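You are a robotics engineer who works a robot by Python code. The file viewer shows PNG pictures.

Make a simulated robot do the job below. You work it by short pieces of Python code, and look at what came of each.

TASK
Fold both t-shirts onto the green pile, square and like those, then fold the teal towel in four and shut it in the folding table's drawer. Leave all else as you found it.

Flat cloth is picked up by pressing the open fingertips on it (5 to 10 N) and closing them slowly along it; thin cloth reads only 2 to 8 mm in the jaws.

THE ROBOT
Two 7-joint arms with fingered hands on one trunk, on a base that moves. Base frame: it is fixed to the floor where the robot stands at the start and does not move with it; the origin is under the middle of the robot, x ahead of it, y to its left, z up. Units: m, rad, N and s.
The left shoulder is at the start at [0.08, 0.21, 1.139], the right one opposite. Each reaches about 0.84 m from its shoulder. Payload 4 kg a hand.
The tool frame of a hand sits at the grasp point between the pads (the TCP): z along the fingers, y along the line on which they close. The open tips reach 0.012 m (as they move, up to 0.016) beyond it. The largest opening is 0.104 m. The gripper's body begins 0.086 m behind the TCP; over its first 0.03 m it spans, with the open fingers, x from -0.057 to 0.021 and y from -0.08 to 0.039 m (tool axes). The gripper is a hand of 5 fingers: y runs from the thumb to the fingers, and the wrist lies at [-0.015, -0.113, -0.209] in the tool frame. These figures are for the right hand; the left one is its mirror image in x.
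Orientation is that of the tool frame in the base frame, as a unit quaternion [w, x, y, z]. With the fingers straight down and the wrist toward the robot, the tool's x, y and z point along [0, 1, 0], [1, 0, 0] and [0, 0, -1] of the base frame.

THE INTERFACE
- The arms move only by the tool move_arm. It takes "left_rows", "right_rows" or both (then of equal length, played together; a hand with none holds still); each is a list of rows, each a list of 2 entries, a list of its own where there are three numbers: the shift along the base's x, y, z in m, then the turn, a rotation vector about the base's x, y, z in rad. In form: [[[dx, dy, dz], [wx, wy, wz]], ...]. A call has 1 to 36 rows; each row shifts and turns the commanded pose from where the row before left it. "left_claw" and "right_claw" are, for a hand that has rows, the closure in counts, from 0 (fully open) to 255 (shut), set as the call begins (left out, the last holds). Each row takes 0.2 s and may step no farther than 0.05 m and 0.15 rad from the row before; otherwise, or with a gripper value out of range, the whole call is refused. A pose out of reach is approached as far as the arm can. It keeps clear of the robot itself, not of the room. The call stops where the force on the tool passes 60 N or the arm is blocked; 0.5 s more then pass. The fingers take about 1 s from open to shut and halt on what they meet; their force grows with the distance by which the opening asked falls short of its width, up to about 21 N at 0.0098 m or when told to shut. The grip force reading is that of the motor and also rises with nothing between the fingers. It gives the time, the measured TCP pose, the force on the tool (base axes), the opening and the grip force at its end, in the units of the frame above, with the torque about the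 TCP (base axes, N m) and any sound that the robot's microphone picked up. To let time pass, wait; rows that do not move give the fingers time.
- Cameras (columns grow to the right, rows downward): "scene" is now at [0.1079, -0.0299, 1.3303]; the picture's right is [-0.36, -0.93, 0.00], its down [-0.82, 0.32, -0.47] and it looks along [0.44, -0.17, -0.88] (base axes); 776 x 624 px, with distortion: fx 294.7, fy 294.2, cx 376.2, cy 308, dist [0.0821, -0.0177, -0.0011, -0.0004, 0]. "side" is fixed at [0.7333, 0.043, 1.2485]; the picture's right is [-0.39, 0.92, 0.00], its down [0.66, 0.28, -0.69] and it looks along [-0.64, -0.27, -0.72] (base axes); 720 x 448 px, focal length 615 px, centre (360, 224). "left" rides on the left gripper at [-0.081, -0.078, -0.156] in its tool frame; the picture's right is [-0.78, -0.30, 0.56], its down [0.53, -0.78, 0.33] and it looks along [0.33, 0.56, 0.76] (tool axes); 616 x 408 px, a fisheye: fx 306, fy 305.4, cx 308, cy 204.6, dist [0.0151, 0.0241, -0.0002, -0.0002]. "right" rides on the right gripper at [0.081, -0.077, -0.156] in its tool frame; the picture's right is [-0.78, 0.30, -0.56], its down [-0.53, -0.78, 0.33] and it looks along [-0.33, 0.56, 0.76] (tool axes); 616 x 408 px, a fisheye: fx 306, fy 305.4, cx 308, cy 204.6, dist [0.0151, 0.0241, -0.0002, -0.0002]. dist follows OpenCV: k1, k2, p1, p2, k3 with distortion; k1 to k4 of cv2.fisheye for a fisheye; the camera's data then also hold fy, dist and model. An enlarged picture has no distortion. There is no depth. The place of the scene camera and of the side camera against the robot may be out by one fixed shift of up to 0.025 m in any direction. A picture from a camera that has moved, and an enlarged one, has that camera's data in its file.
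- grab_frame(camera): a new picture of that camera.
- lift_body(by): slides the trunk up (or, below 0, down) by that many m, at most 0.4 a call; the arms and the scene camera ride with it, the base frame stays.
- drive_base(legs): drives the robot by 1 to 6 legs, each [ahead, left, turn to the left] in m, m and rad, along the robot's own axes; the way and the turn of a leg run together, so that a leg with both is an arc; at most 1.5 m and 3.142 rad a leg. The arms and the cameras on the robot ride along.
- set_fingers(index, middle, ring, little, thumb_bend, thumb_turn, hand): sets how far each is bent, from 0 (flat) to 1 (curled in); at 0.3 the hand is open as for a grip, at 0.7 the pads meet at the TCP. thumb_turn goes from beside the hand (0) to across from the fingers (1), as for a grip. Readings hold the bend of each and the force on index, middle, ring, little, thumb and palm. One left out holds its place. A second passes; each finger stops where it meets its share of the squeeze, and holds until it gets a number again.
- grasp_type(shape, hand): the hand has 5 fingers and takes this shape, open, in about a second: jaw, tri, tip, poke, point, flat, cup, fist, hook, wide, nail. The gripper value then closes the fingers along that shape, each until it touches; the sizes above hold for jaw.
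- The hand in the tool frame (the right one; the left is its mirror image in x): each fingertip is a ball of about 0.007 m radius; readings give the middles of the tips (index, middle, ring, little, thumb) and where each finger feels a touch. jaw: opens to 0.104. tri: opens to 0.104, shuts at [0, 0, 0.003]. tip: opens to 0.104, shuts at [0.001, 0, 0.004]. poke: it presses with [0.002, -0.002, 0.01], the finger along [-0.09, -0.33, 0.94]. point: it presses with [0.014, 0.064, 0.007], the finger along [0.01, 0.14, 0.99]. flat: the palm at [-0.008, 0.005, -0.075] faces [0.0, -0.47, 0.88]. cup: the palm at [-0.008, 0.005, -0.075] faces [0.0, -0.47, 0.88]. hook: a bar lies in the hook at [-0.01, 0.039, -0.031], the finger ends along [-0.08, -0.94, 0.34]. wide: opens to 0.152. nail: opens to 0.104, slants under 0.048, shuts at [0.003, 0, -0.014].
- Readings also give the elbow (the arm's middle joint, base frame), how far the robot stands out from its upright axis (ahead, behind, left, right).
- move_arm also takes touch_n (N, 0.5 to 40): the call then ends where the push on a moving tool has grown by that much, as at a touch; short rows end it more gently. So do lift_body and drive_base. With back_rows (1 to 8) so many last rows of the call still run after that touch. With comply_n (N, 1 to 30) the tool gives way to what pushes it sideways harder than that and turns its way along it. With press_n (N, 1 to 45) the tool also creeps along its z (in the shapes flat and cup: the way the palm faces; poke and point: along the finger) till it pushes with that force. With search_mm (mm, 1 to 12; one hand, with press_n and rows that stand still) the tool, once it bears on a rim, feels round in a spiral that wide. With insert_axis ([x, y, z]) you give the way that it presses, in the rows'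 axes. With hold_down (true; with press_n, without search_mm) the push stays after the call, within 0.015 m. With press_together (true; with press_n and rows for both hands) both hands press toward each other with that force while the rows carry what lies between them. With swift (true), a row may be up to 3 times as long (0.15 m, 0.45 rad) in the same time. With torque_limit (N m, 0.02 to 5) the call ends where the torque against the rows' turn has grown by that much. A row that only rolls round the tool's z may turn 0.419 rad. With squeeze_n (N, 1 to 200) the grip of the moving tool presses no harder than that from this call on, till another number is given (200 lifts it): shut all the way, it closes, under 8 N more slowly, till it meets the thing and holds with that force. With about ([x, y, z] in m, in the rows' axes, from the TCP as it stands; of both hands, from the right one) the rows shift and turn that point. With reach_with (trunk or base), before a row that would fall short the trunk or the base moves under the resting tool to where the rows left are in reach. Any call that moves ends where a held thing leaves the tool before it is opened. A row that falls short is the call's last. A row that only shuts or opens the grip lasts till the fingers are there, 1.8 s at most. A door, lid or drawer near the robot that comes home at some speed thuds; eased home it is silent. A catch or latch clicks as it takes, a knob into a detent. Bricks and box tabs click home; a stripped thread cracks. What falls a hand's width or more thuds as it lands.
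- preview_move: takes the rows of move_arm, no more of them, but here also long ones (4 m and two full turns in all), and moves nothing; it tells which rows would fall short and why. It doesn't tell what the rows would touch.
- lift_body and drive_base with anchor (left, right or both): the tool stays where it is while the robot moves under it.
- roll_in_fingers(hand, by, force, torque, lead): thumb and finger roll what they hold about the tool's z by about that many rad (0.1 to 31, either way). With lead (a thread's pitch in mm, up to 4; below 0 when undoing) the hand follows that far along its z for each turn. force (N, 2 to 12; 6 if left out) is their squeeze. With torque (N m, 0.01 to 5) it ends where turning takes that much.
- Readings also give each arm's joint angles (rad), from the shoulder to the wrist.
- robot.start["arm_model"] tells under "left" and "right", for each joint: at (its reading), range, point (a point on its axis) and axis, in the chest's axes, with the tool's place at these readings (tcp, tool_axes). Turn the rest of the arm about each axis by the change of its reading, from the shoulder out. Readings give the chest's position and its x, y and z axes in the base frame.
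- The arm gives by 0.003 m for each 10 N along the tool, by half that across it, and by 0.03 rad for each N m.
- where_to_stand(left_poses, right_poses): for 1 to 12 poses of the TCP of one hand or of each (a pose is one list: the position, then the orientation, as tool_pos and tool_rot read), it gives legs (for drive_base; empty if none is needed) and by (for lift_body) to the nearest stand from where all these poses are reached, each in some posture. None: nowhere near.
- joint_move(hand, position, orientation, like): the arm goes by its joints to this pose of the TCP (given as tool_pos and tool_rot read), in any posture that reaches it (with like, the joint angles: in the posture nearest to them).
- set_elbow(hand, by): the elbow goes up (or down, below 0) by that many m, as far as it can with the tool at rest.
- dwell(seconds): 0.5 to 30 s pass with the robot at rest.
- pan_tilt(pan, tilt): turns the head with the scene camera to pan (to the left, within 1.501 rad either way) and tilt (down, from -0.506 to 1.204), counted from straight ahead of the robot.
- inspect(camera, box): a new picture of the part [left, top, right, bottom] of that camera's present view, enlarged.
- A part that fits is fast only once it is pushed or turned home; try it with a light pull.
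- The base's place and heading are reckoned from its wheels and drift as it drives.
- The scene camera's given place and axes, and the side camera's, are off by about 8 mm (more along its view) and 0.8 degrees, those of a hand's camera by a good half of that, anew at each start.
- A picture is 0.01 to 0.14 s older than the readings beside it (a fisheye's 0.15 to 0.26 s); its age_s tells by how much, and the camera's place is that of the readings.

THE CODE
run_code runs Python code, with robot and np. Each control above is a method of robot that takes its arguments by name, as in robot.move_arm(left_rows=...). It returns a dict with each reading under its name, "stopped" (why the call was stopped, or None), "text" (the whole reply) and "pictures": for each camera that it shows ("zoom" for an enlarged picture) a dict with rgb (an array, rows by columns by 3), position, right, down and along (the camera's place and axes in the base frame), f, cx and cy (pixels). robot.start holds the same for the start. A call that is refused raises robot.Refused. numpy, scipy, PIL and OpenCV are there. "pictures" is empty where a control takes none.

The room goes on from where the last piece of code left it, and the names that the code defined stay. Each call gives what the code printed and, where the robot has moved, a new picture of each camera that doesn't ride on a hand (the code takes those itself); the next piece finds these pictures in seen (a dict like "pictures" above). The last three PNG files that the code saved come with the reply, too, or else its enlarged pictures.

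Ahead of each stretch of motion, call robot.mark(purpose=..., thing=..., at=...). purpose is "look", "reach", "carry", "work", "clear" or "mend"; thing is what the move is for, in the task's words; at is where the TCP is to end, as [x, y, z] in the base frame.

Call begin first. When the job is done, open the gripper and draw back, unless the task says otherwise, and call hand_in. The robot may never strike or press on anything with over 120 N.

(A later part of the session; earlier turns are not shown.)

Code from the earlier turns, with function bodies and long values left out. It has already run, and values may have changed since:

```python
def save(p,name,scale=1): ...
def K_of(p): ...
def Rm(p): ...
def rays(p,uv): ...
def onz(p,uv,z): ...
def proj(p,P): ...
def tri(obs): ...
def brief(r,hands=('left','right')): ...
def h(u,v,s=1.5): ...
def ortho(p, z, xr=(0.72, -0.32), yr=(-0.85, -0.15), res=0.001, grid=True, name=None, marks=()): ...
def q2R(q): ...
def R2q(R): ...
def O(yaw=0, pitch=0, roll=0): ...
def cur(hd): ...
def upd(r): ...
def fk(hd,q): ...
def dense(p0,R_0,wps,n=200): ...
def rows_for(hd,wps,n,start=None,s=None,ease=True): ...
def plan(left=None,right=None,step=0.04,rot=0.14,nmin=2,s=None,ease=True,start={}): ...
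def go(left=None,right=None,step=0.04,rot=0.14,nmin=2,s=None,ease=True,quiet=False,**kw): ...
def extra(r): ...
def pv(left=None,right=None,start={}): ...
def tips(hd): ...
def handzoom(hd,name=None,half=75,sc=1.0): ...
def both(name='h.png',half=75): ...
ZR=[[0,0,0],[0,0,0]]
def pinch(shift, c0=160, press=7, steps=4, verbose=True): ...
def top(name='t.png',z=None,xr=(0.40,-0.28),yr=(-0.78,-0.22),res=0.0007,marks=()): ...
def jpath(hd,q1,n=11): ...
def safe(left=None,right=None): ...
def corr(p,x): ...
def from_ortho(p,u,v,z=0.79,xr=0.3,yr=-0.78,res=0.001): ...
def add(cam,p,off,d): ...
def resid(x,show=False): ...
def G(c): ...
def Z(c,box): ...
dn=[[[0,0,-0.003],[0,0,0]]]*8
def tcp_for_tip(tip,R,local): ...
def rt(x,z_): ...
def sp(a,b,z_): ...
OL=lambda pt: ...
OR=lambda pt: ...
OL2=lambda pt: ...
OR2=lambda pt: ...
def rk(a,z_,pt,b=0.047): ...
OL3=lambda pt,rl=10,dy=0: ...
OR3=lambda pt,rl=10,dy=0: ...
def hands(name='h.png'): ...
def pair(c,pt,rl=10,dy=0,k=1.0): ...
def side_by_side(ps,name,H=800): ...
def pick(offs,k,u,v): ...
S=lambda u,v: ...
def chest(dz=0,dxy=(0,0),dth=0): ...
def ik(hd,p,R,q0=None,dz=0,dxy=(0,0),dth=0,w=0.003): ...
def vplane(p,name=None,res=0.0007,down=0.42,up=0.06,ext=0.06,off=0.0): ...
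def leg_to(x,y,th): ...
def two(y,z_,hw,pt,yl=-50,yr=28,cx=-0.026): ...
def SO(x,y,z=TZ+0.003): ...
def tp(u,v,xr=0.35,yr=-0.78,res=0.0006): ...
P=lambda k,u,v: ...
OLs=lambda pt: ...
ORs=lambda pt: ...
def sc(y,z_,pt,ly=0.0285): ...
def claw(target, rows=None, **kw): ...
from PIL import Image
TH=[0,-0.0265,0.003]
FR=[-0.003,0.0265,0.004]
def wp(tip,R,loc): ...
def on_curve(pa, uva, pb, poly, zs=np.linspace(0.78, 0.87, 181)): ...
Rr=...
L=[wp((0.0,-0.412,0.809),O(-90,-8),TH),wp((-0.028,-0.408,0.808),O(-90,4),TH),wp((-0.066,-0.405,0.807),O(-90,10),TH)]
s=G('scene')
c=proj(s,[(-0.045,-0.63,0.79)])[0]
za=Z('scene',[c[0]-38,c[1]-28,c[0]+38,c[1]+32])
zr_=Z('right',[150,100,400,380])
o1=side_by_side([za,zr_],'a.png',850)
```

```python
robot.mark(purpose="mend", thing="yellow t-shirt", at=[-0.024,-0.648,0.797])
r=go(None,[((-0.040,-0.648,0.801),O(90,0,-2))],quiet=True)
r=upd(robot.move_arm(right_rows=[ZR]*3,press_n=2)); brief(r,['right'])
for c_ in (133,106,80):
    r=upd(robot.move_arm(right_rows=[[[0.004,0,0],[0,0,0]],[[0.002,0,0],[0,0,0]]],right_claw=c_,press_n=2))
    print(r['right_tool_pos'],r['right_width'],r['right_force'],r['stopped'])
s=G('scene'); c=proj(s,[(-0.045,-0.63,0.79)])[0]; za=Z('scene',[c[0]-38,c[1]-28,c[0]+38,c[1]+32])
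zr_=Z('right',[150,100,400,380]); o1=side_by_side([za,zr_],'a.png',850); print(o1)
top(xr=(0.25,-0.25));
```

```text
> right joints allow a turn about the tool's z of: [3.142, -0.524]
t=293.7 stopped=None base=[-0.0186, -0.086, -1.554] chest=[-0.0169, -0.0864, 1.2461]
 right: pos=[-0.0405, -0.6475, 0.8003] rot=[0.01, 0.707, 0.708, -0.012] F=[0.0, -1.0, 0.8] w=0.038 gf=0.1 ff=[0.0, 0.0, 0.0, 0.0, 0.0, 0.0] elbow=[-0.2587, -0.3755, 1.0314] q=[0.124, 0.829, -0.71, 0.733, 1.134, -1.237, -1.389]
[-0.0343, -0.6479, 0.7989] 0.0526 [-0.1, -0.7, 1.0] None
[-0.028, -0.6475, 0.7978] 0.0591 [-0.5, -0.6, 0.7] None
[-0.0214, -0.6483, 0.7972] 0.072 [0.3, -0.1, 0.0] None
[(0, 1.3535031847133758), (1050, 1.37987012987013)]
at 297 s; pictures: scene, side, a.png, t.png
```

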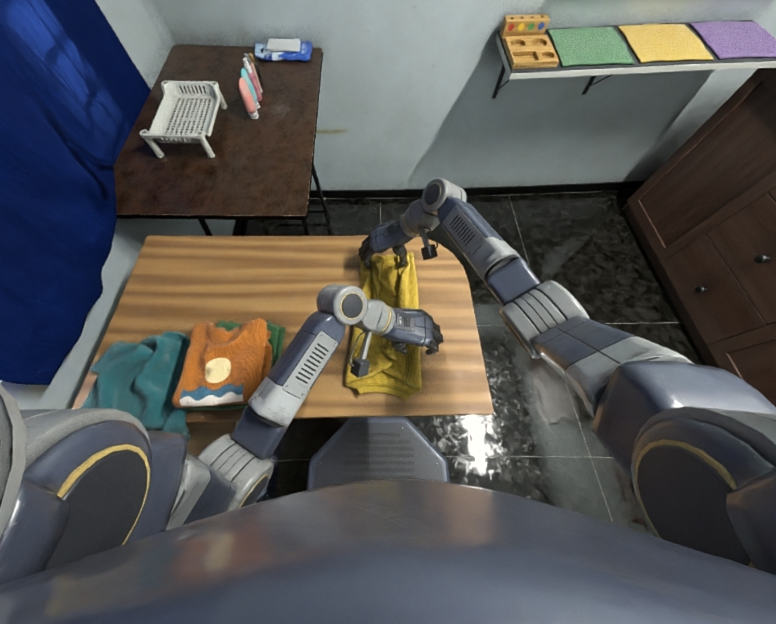

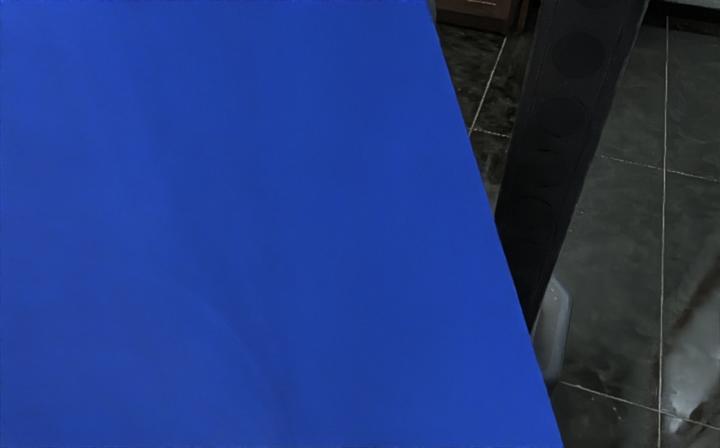

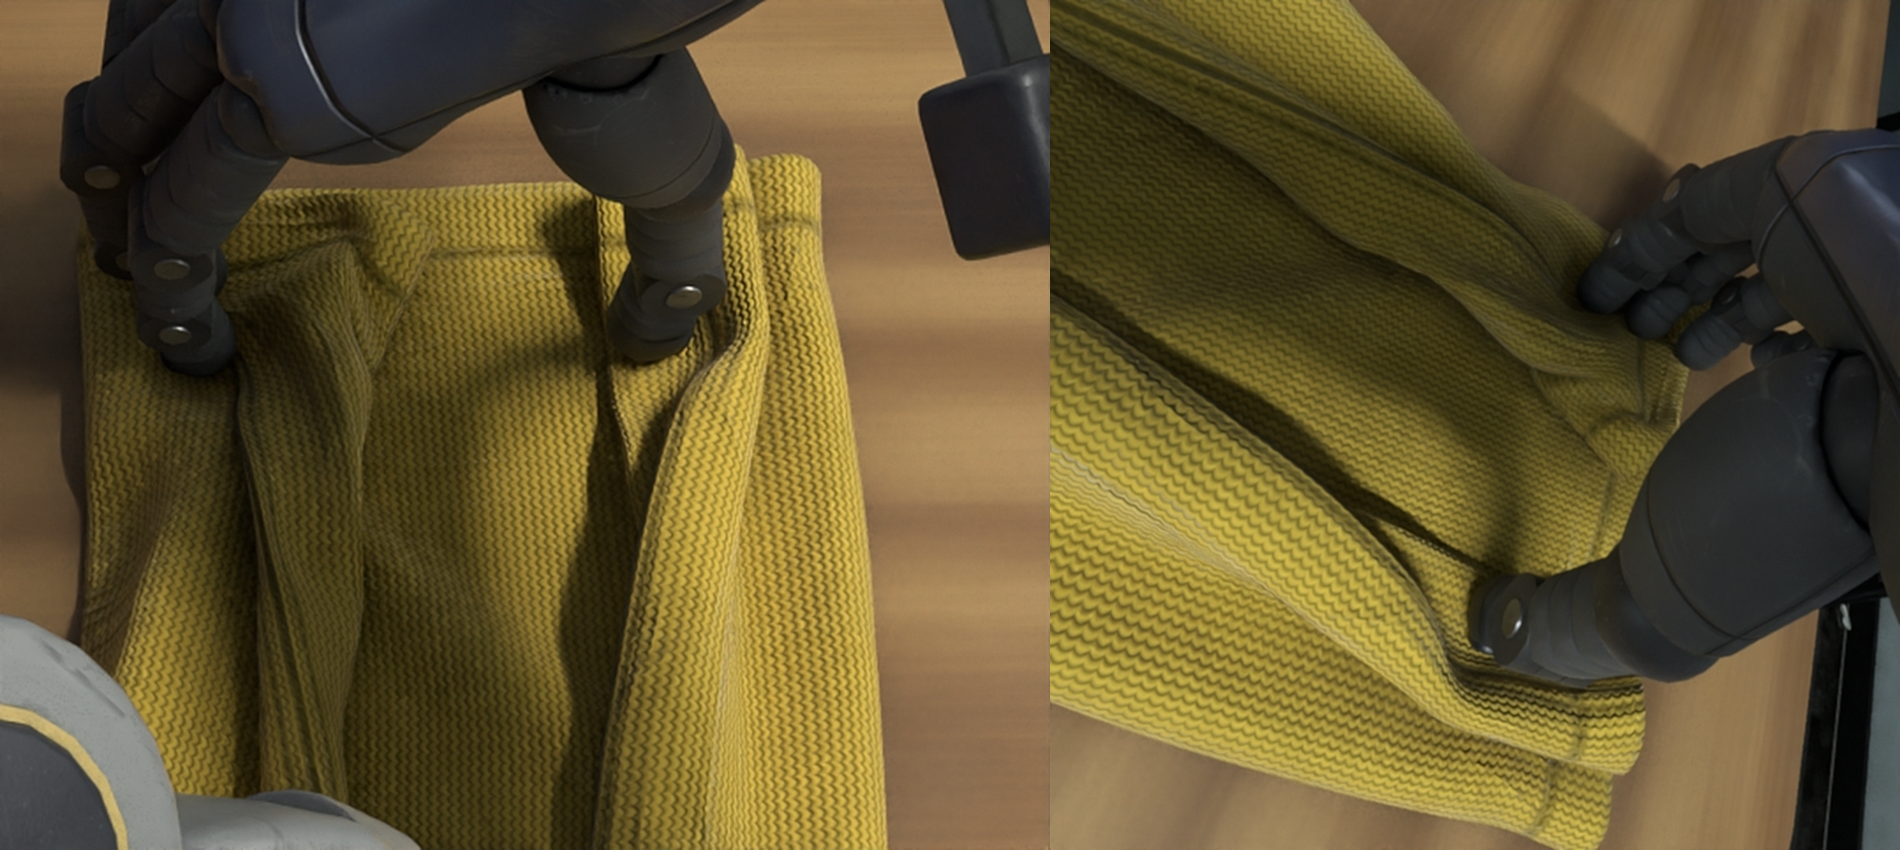

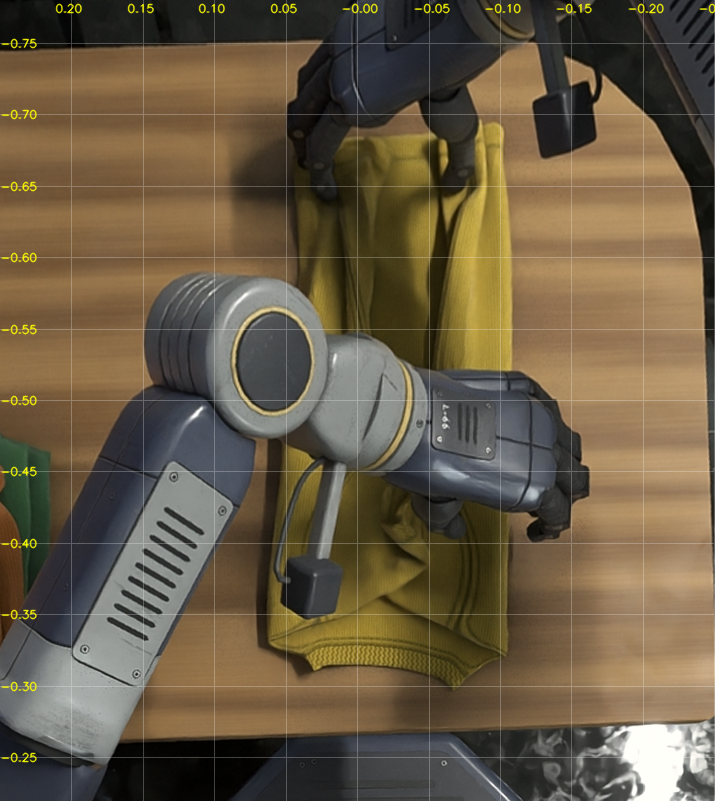

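```python
C0=np.array([-0.022,-0.335]); ax=np.array([-0.02,-1.0]); ax/=np.linalg.norm(ax); nx=np.array([-ax[1],ax[0]]); print(nx)
def sp(a,b,z_):
    p=C0+a*ax+b*nx; return (p[0],p[1],z_)
OL=lambda pt: O(-20,pt,-9); OR=lambda pt: O(20,pt,9)
for dz in (0,0.05):
  print('dz',dz)
  for hd,sg,OO in (('left',1,OL),('right',-1,OR)):
    q0=None
    for a_,z_,pt in ((0.0,0.84,3),(0.005,0.795,3),(0.07,0.88,0),(0.15,0.905,-8),(0.29,0.822,-18),(0.27,0.81,8),(0.41,0.825,8)):
        q0,e,el,wr=ik(hd,sp(a_,sg*0.058,z_),OO(pt),q0=q0,dz=dz); print('  ',hd,a_,q0.round(2),round(e,4),el.round(2))
```

```text
[ 0.99980006 -0.019996  ]
dz 0
   left 0.0 [ 0.45 -0.89 -0.48  2.22  0.15 -0.85 -0.61] 0.0002 [0.09 0.06 1.07]
   left 0.005 [ 0.42 -0.83 -0.43  2.06  0.23 -0.75 -0.65] 0.0 [0.1  0.05 1.06]
   left 0.07 [ 0.62 -0.48 -0.81  2.2  -0.02 -1.26 -0.28] 0.0001 [ 0.12 -0.03  0.99]
   left 0.15 [ 0.34  0.23 -0.76  1.96  0.24 -1.59  0.22] 0.0001 [ 0.23 -0.21  0.95]
   left 0.29 [ 0.09  0.68 -0.62  1.1   0.47 -1.33  0.16] 0.0001 [ 0.22 -0.34  1.  ]
   left 0.27 [ 0.26  0.23 -0.59  1.47  0.32 -0.88 -0.05] 0.0001 [ 0.22 -0.21  0.95]
   left 0.41 [ 0.06  0.72 -0.5   0.86  0.55 -0.74 -0.11] 0.0001 [ 0.22 -0.35  1.01]
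   right 0.0 [ 0.51 -0.94 -0.42  2.24  0.25 -0.87 -0.75] 0.0002 [-0.11  0.06  1.08]
   right 0.005 [ 0.5  -0.87 -0.37  2.08  0.33 -0.78 -0.79] 0.0 [-0.12  0.05  1.07]
   right 0.07 [ 0.69 -0.55 -0.75  2.24  0.03 -1.27 -0.41] 0.0001 [-0.13 -0.03  1.  ]
   right 0.15 [ 0.43  0.18 -0.75  2.    0.24 -1.61  0.14] 0.0001 [-0.25 -0.2   0.95]
   right 0.29 [ 0.19  0.64 -0.63  1.16  0.47 -1.35  0.12] 0.0001 [-0.27 -0.33  1.  ]
   right 0.27 [ 0.35  0.18 -0.57  1.51  0.36 -0.91 -0.15] 0.0001 [-0.25 -0.2   0.95]
   right 0.41 [ 0.15  0.68 -0.49  0.93  0.58 -0.78 -0.18] 0.0001 [-0.26 -0.34  1.  ]
dz 0.05
   left 0.0 [ 0.46 -0.85 -0.42  2.05  0.27 -0.74 -0.73] 0.0001 [0.09 0.05 1.11]
   left 0.005 [ 0.44 -0.77 -0.39  1.88  0.35 -0.64 -0.77] 0.0 [0.1  0.04 1.09]
   left 0.07 [ 0.64 -0.56 -0.72  2.07  0.04 -1.08 -0.42] 0.0001 [ 0.1  -0.02  1.05]
   left 0.15 [ 0.4   0.11 -0.79  1.86  0.18 -1.42  0.13] 0.0001 [ 0.21 -0.17  1.  ]
   left 0.29 [ 0.08  0.65 -0.64  0.97  0.48 -1.18  0.13] 0.0001 [ 0.22 -0.33  1.05]
   left 0.27 [ 0.25  0.21 -0.59  1.32  0.35 -0.72 -0.11] 0.0001 [ 0.22 -0.2   1.  ]
   left 0.41 [ 0.02  0.72 -0.5   0.68  0.64 -0.59 -0.22] 0.0001 [ 0.21 -0.35  1.06]
   right 0.0 [ 0.53 -0.89 -0.37  2.07  0.37 -0.77 -0.87] 0.0002 [-0.11  0.05  1.12]
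   right 0.005 [ 0.51 -0.81 -0.34  1.9   0.45 -0.68 -0.91] 0.0 [-0.12  0.04  1.1 ]
   right 0.07 [ 0.72 -0.61 -0.66  2.1   0.1  -1.1  -0.55] 0.0001 [-0.11 -0.02  1.06]
   right 0.15 [ 0.51  0.05 -0.79  1.91  0.19 -1.44  0.03] 0.0001 [-0.24 -0.16  1.  ]
   right 0.29 [ 0.18  0.61 -0.65  1.03  0.47 -1.2   0.08] 0.0001 [-0.26 -0.32  1.04]
   right 0.27 [ 0.35  0.17 -0.58  1.36  0.41 -0.75 -0.23] 0.0001 [-0.25 -0.2   1.  ]
   right 0.41 [ 0.12  0.68 -0.5   0.75  0.67 -0.63 -0.29] 0.0001 [-0.25 -0.34  1.05]
at 297 s; pictures: none, as the robot has not moved
```

```python
robot.mark(purpose="reach", thing="yellow t-shirt", at=[-0.08,-0.338,0.795])
r=upd(robot.lift_body(by=0.05))
L=[((-0.01,-0.39,0.872),O(-60,3,-4)),((0.06,-0.365,0.868),O(-32,3,-8)),((0.055,-0.35,0.85),OL(3))]
Rr=[((-0.07,-0.57,0.872),O(65,0,2)),((-0.11,-0.45,0.872),O(40,2,6)),((-0.10,-0.345,0.85),OR(3))]
if safe(L,Rr):
    r=go(L,Rr,s=[0,.33,.66,1],step=0.045,left_claw=170,right_claw=170)
    a,b=hands(); q=top(xr=(0.25,-0.25))
    za=Z('left',[250,150,560,408]); zb=Z('right',[56,150,366,408])
    Image.fromarray(np.hstack([ortho(p_,0.788,xr=(0.10,-0.14),yr=(-0.45,-0.26),res=0.0004) for p_ in (za,q,zb)])).save('a.png')
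```

```text
rows 14
t=302.4 stopped=None base=[-0.0186, -0.086, -1.554] chest=[-0.0167, -0.084, 1.2943]
 left: pos=[0.0541, -0.3487, 0.8519] rot=[0.011, 0.981, -0.175, -0.078] F=[-1.1, -0.4, -0.5] w=0.0337 gf=0.0 ff=[0.1, 0.1, 0.0, 0.1, 0.0, 0.1] elbow=[0.1285, 0.0476, 1.0938] q=[0.332, -0.764, -0.358, 2.096, 0.251, -0.81, -0.574]
 right: pos=[-0.0982, -0.3459, 0.8503] rot=[0.014, 0.982, 0.175, 0.077] F=[0.8, 0.3, -0.2] w=0.0354 gf=0.1 ff=[0.0, 0.0, 0.0, 0.0, 0.0, 0.1] elbow=[-0.157, 0.052, 1.0991] q=[0.347, -0.796, -0.29, 2.107, 0.342, -0.799, -0.663]
   > left joints allow a turn about the tool's z of: [1.92, 0.0]
   > right joints allow a turn about the tool's z of: [0.0, -1.92]
at 302 s; pictures: scene, side, h.png, t.png, a.png
```

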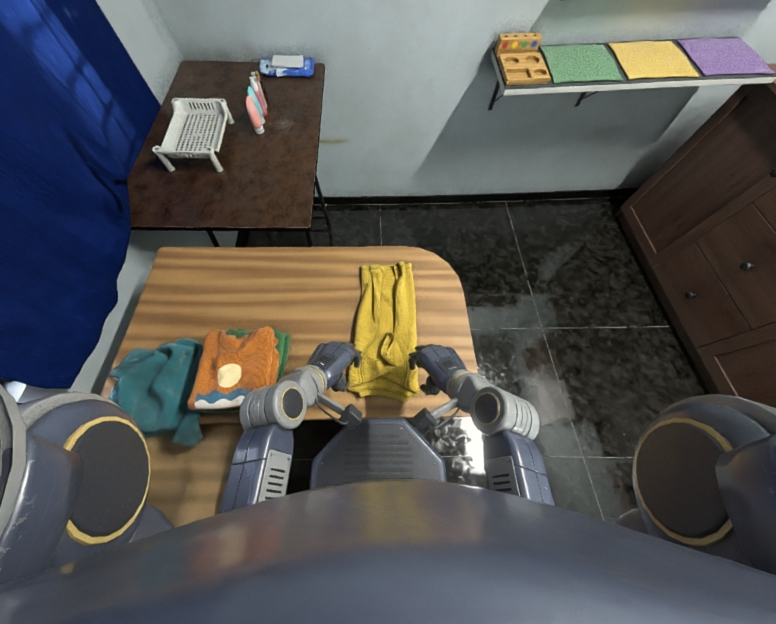

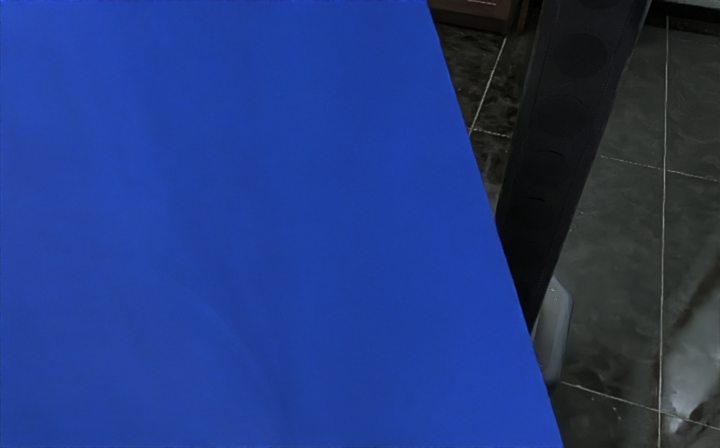

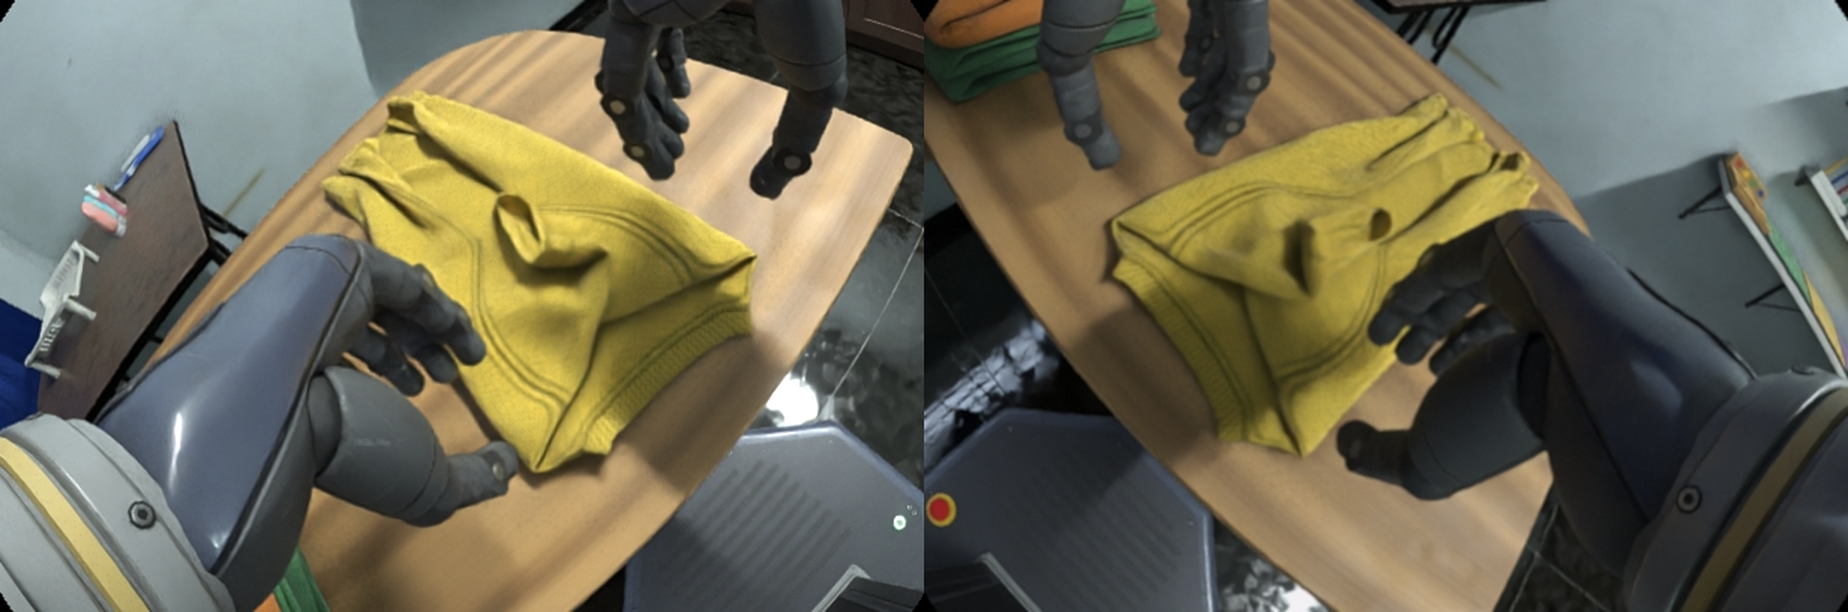

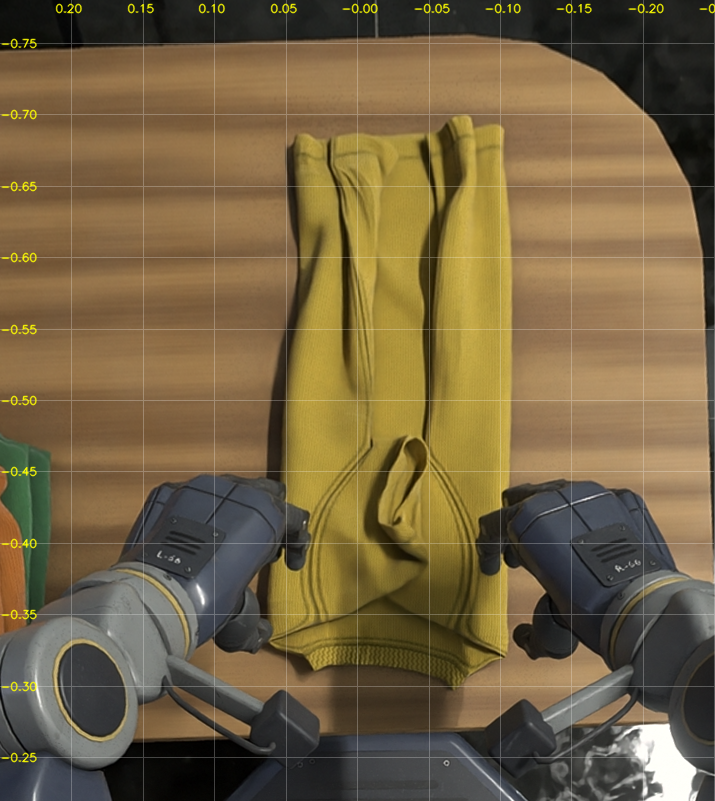

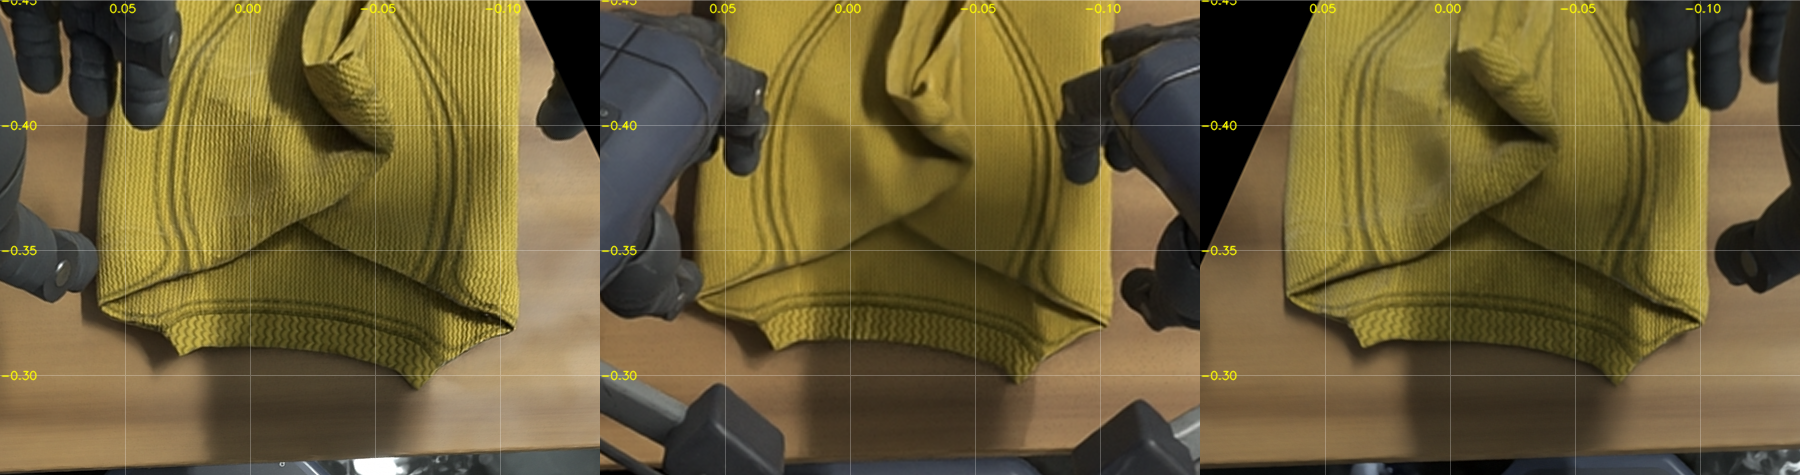

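```python
L=[((0.041,-0.348,0.83),OL(1)),((0.037,-0.348,0.808),OL(0))]
Rr=[((-0.085,-0.342,0.83),OR(1)),((-0.080,-0.341,0.808),OR(0))]
if safe(L,Rr):
    r=go(L,Rr,s=[0,.5,1],step=0.025,quiet=True)
    r=upd(robot.move_arm(left_rows=dn,right_rows=dn,touch_n=2.5)); brief(r)
    both('a.png',half=90)
    robot.mark(purpose="work", thing="yellow t-shirt", at=[-0.087,-0.63,0.822])
    r=pinch({'left':(0,-0.016),'right':(0,-0.016)},c0=170,steps=3)
    both('b.png',half=90); top(xr=(0.25,-0.25))
```

```text
> left joints allow a turn about the tool's z of: [2.443, 0.0]
   > right joints allow a turn about the tool's z of: [0.0, -2.269]
t=305.1 stopped=stopped in row 6 (left hand): the force on the tool changed by as much as was asked; the commanded pose now lies on the row's line, as far along as the tool got base=[-0.0186, -0.086, -1.554] chest=[-0.0167, -0.0841, 1.2956]
 left: pos=[0.0376, -0.3496, 0.7964] rot=[-0.013, 0.982, -0.172, -0.077] F=[-0.1, 0.1, 1.2] w=0.0338 gf=0.2 ff=[0.2, 0.1, 0.0, 0.0, 0.1, 0.0] elbow=[0.1207, 0.0321, 1.0768] q=[0.386, -0.702, -0.417, 1.895, 0.209, -0.721, -0.56]
 right: pos=[-0.0809, -0.3421, 0.7974] rot=[-0.012, 0.982, 0.172, 0.079] F=[-0.3, -0.3, 2.8] w=0.0355 gf=0.1 ff=[0.0, 0.0, 0.1, 0.0, 0.0, 0.1] elbow=[-0.1542, 0.0378, 1.0868] q=[0.38, -0.738, -0.349, 1.916, 0.291, -0.71, -0.635]
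t=306.9 stopped=None base=[-0.0186, -0.086, -1.554] chest=[-0.017, -0.0829, 1.2944]
 left: pos=[0.0378, -0.3486, 0.7953] rot=[-0.012, 0.982, -0.172, -0.076] F=[1.1, -0.5, 4.7] w=0.0339 gf=0.0 ff=[0.1, 0.0, 0.0, 0.0, 0.1, 0.0] elbow=[0.1248, 0.0335, 1.0772] q=[0.384, -0.702, -0.417, 1.89, 0.213, -0.709, -0.562]
 right: pos=[-0.0813, -0.3409, 0.7954] rot=[-0.008, 0.982, 0.171, 0.078] F=[-0.2, -1.2, 5.7] w=0.0353 gf=0.1 ff=[0.1, 0.0, 0.1, 0.0, 0.0, 0.1] elbow=[-0.1564, 0.0401, 1.0863] q=[0.375, -0.74, -0.346, 1.911, 0.298, -0.698, -0.639]
   > left joints allow a turn about the tool's z of: [5.061, 0.0]
   > right joints allow a turn about the tool's z of: [0.0, -2.443]
198 307.9 None [('left', [0.0374, -0.355, 0.7943], [-1.3, -1.2, 4.7], 0.0211, 6.4, [0.0, 0.0, 0.0, 0.1, 0.0, 0.0]), ('right', [-0.0792, -0.347, 0.7948], [1.0, -1.8, 4.0], 0.0215, 6.7, [0.0, 0.0, 0.0, 0.1, 0.1, 0.0])]
226 309.1 None [('left', [0.0367, -0.3581, 0.7947], [-1.8, -0.2, 6.3], 0.0122, 4.8, [0.0, 0.1, 0.0, 0.1, 0.0, 0.0]), ('right', [-0.0794, -0.3531, 0.7952], [2.6, -0.3, 7.2], 0.0119, 4.4, [0.1, 0.0, 0.1, 0.1, 0.1, 0.0])]
255 310.0 None [('left', [0.0372, -0.3627, 0.7938], [-1.1, 2.0, 7.2], 0.0066, 21.1, [0.1, 0.0, 0.0, 0.1, 0.0, 0.0]), ('right', [-0.08, -0.3563, 0.7931], [1.0, 1.3, 6.4], 0.0064, 20.6, [0.1, 0.0, 0.1, 0.0, 0.0, 0.0])]
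at 310 s; pictures: scene, side, a.png, b.png, t.png
```

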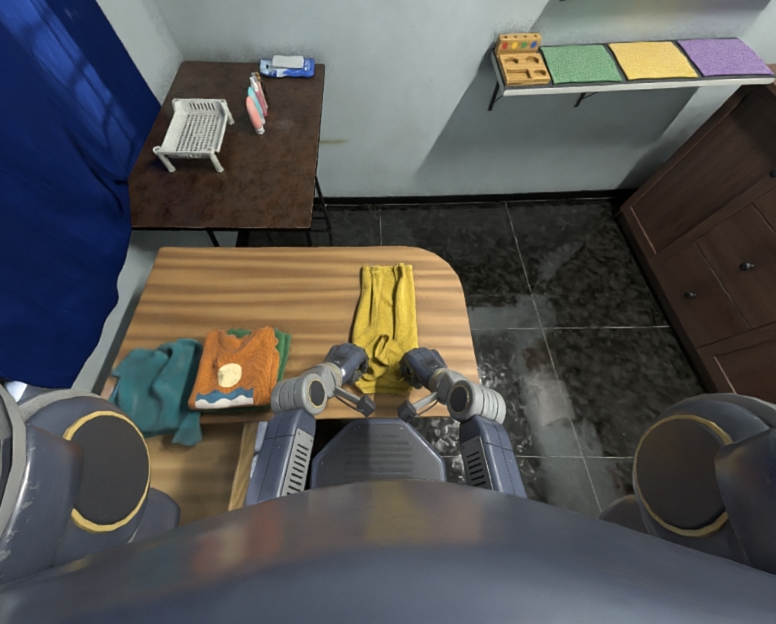

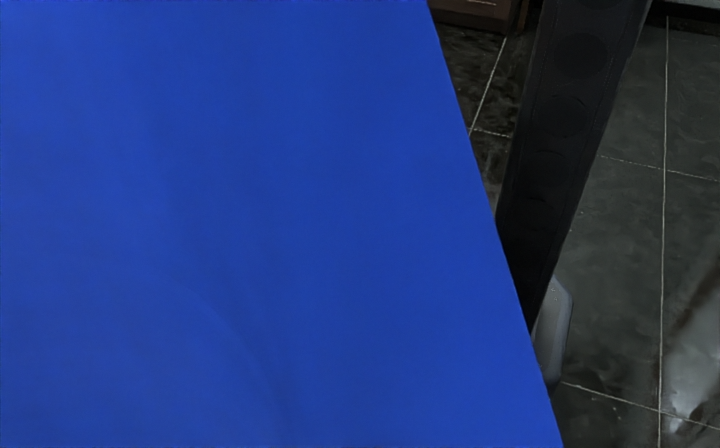

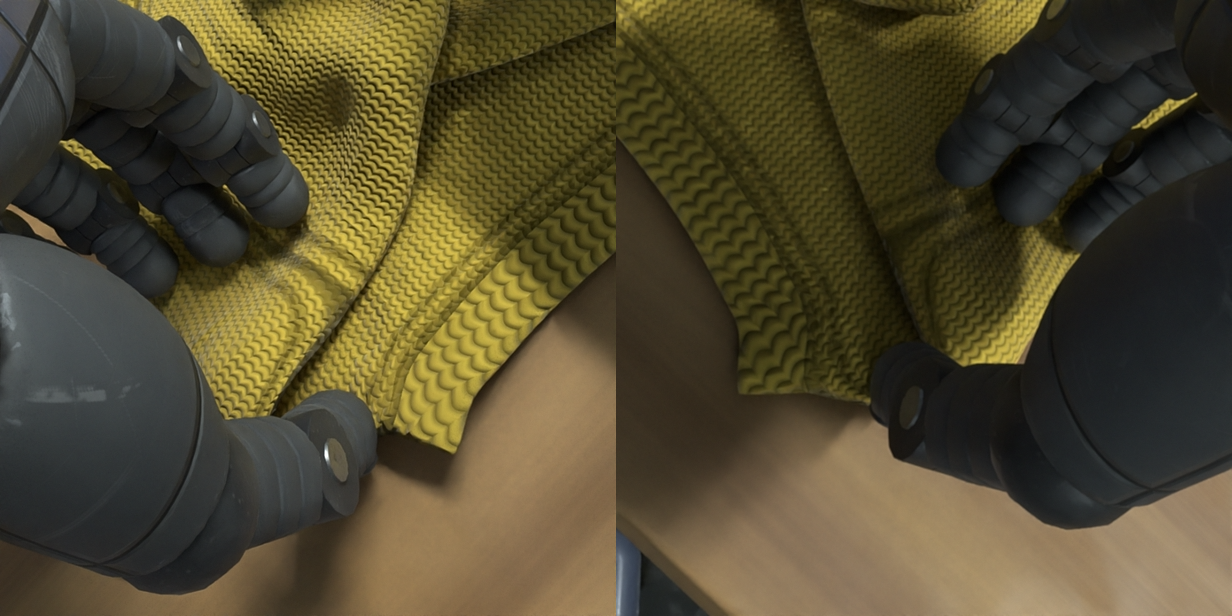

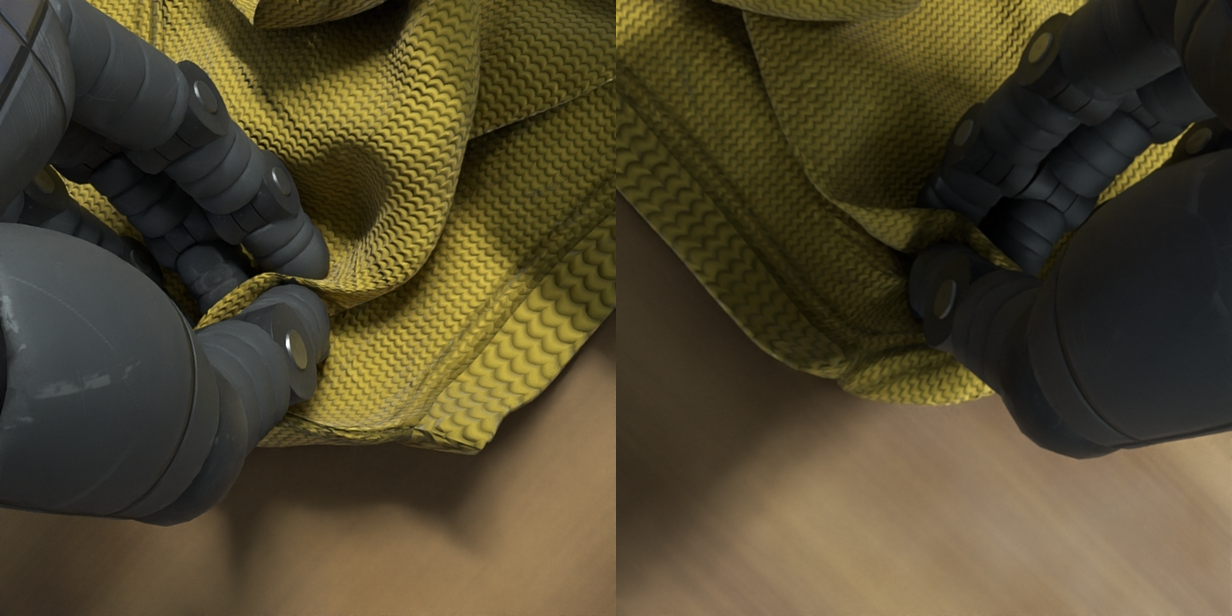

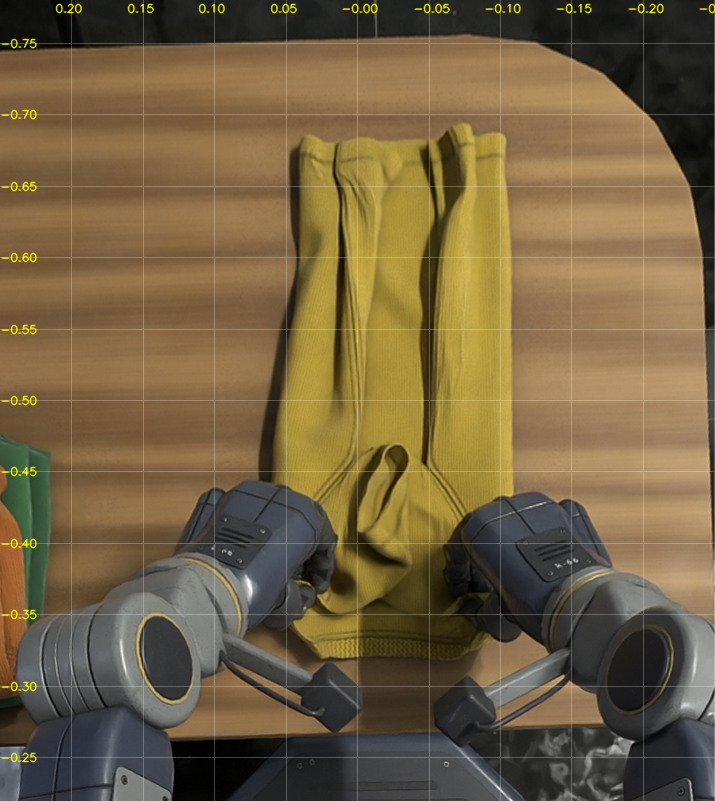

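```python
def hw(y,z_,pt):
    t=(-0.36-y)/0.274; xc=-0.0215-0.0085*t; d=0.003*(1-t)
    return ((xc+0.0585,y-d,z_),OL(pt)),((xc-0.0585,y+d,z_),OR(pt))
W=[hw(-0.371,0.835,-3),hw(-0.415,0.884,-9),hw(-0.48,0.91,-14)]
W2=[hw(-0.548,0.898,-18),hw(-0.606,0.86,-21),hw(-0.634,0.824,-22)]
if safe([w[0] for w in W+W2],[w[1] for w in W+W2]):
    r=go([w[0] for w in W],[w[1] for w in W],step=0.025,s=[0,.27,.65,1])
    hands(); top(xr=(0.25,-0.25))
```

```text
rows 10
t=312.6 stopped=None base=[-0.0186, -0.086, -1.554] chest=[-0.0169, -0.0863, 1.293]
 left: pos=[0.0316, -0.4834, 0.9079] rot=[-0.135, 0.975, -0.164, -0.059] F=[0.0, 0.5, 0.2] w=0.0045 gf=21.0 ff=[0.1, 0.0, 0.0, 0.1, 0.0, 0.0] elbow=[0.2343, -0.2099, 1.0026] q=[0.442, 0.241, -0.895, 1.819, 0.272, -1.543, 0.241]
 right: pos=[-0.084, -0.4796, 0.9073] rot=[-0.138, 0.976, 0.161, 0.06] F=[-0.1, 0.0, -0.9] w=0.0034 gf=21.0 ff=[0.0, 0.0, 0.0, 0.0, 0.0, 0.1] elbow=[-0.2549, -0.1906, 0.9976] q=[0.48, 0.168, -0.817, 1.868, 0.248, -1.573, 0.143]
   > left joints allow a turn about the tool's z of: [3.316, -1.047]
   > right joints allow a turn about the tool's z of: [1.047, -3.491]
at 313 s; pictures: scene, side, h.png, t.png
```

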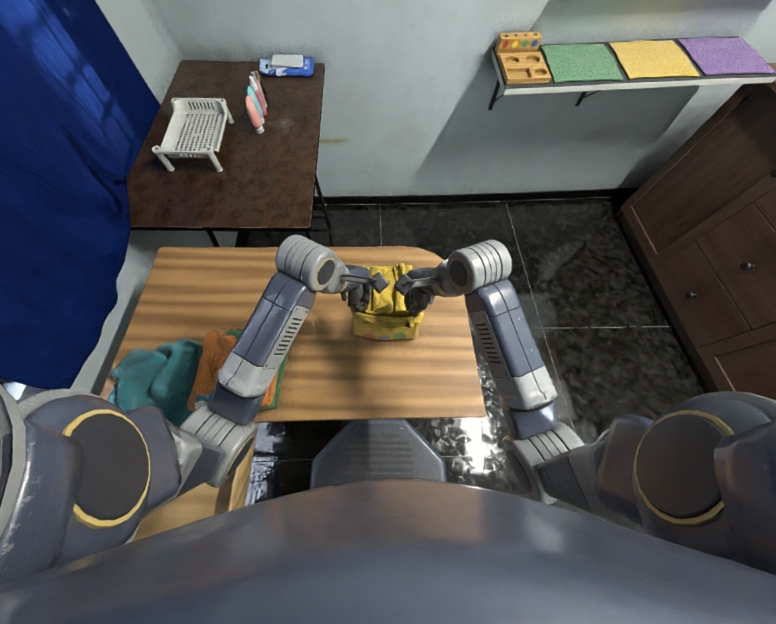

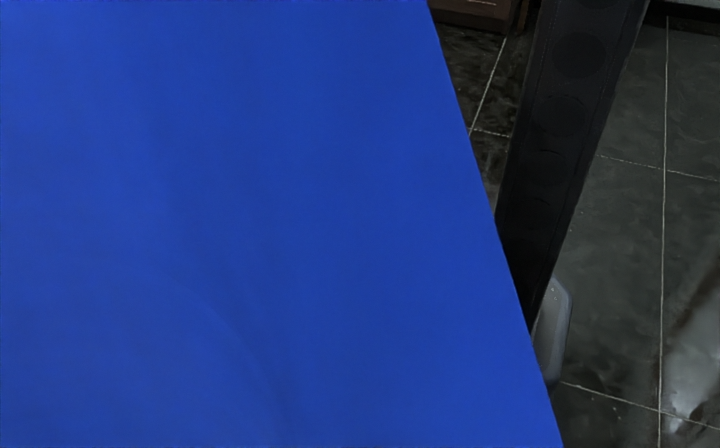

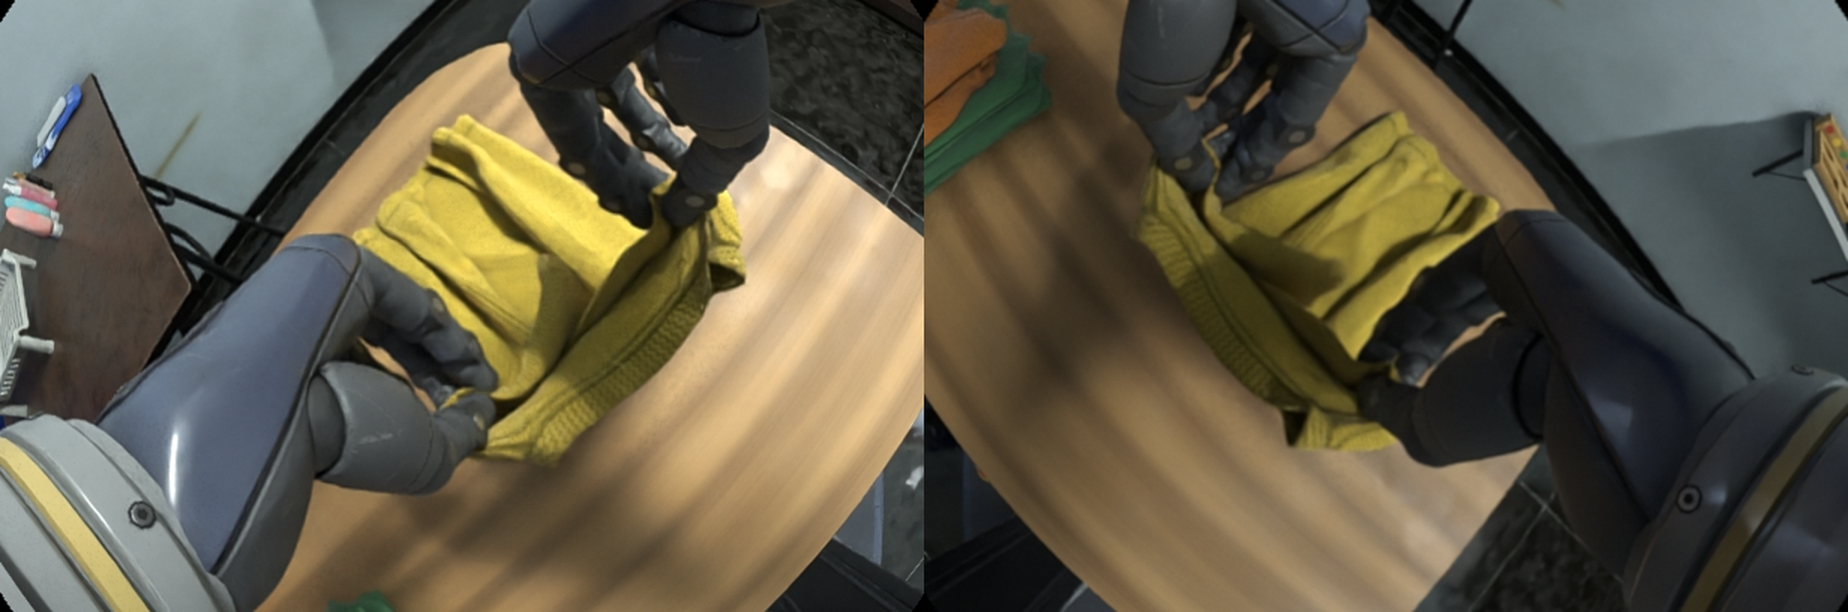

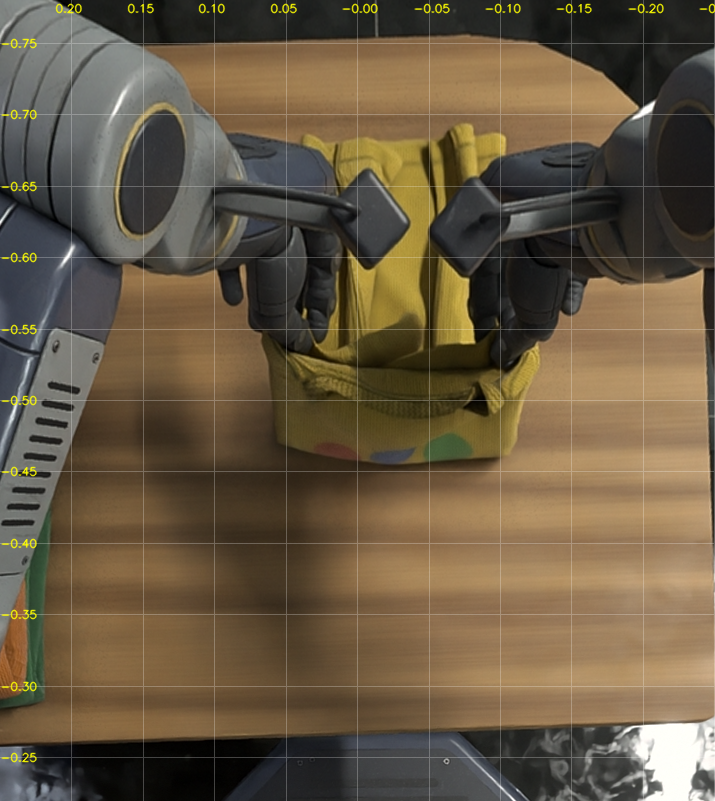

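```python
r=go([w[0] for w in W2],[w[1] for w in W2],step=0.025,s=[0,.36,.72,1])
hands(); q=top(xr=(0.15,-0.2),yr=(-0.75,-0.42),res=0.0004); both('b.png',half=130)
```

```text
rows 11
t=316.5 stopped=None base=[-0.0186, -0.086, -1.554] chest=[-0.0173, -0.0889, 1.295]
 left: pos=[0.031, -0.6346, 0.8225] rot=[-0.199, 0.967, -0.154, -0.04] F=[0.4, 0.1, 0.6] w=0.0044 gf=20.7 ff=[0.0, 0.1, 0.1, 0.0, 0.0, 0.0] elbow=[0.2274, -0.3561, 1.0663] q=[0.087, 0.757, -0.771, 0.867, 0.595, -1.192, 0.171]
 right: pos=[-0.088, -0.6322, 0.8241] rot=[-0.2, 0.967, 0.154, 0.041] F=[-0.4, -0.5, 0.2] w=0.0034 gf=21.3 ff=[0.1, 0.1, 0.1, 0.0, 0.0, 0.0] elbow=[-0.2679, -0.3483, 1.0578] q=[0.171, 0.705, -0.724, 0.939, 0.557, -1.236, 0.115]
   > left joints allow a turn about the tool's z of: [0.873, -1.222]
   > right joints allow a turn about the tool's z of: [1.396, -0.873]
at 317 s; pictures: scene, side, h.png, t.png, b.png
```

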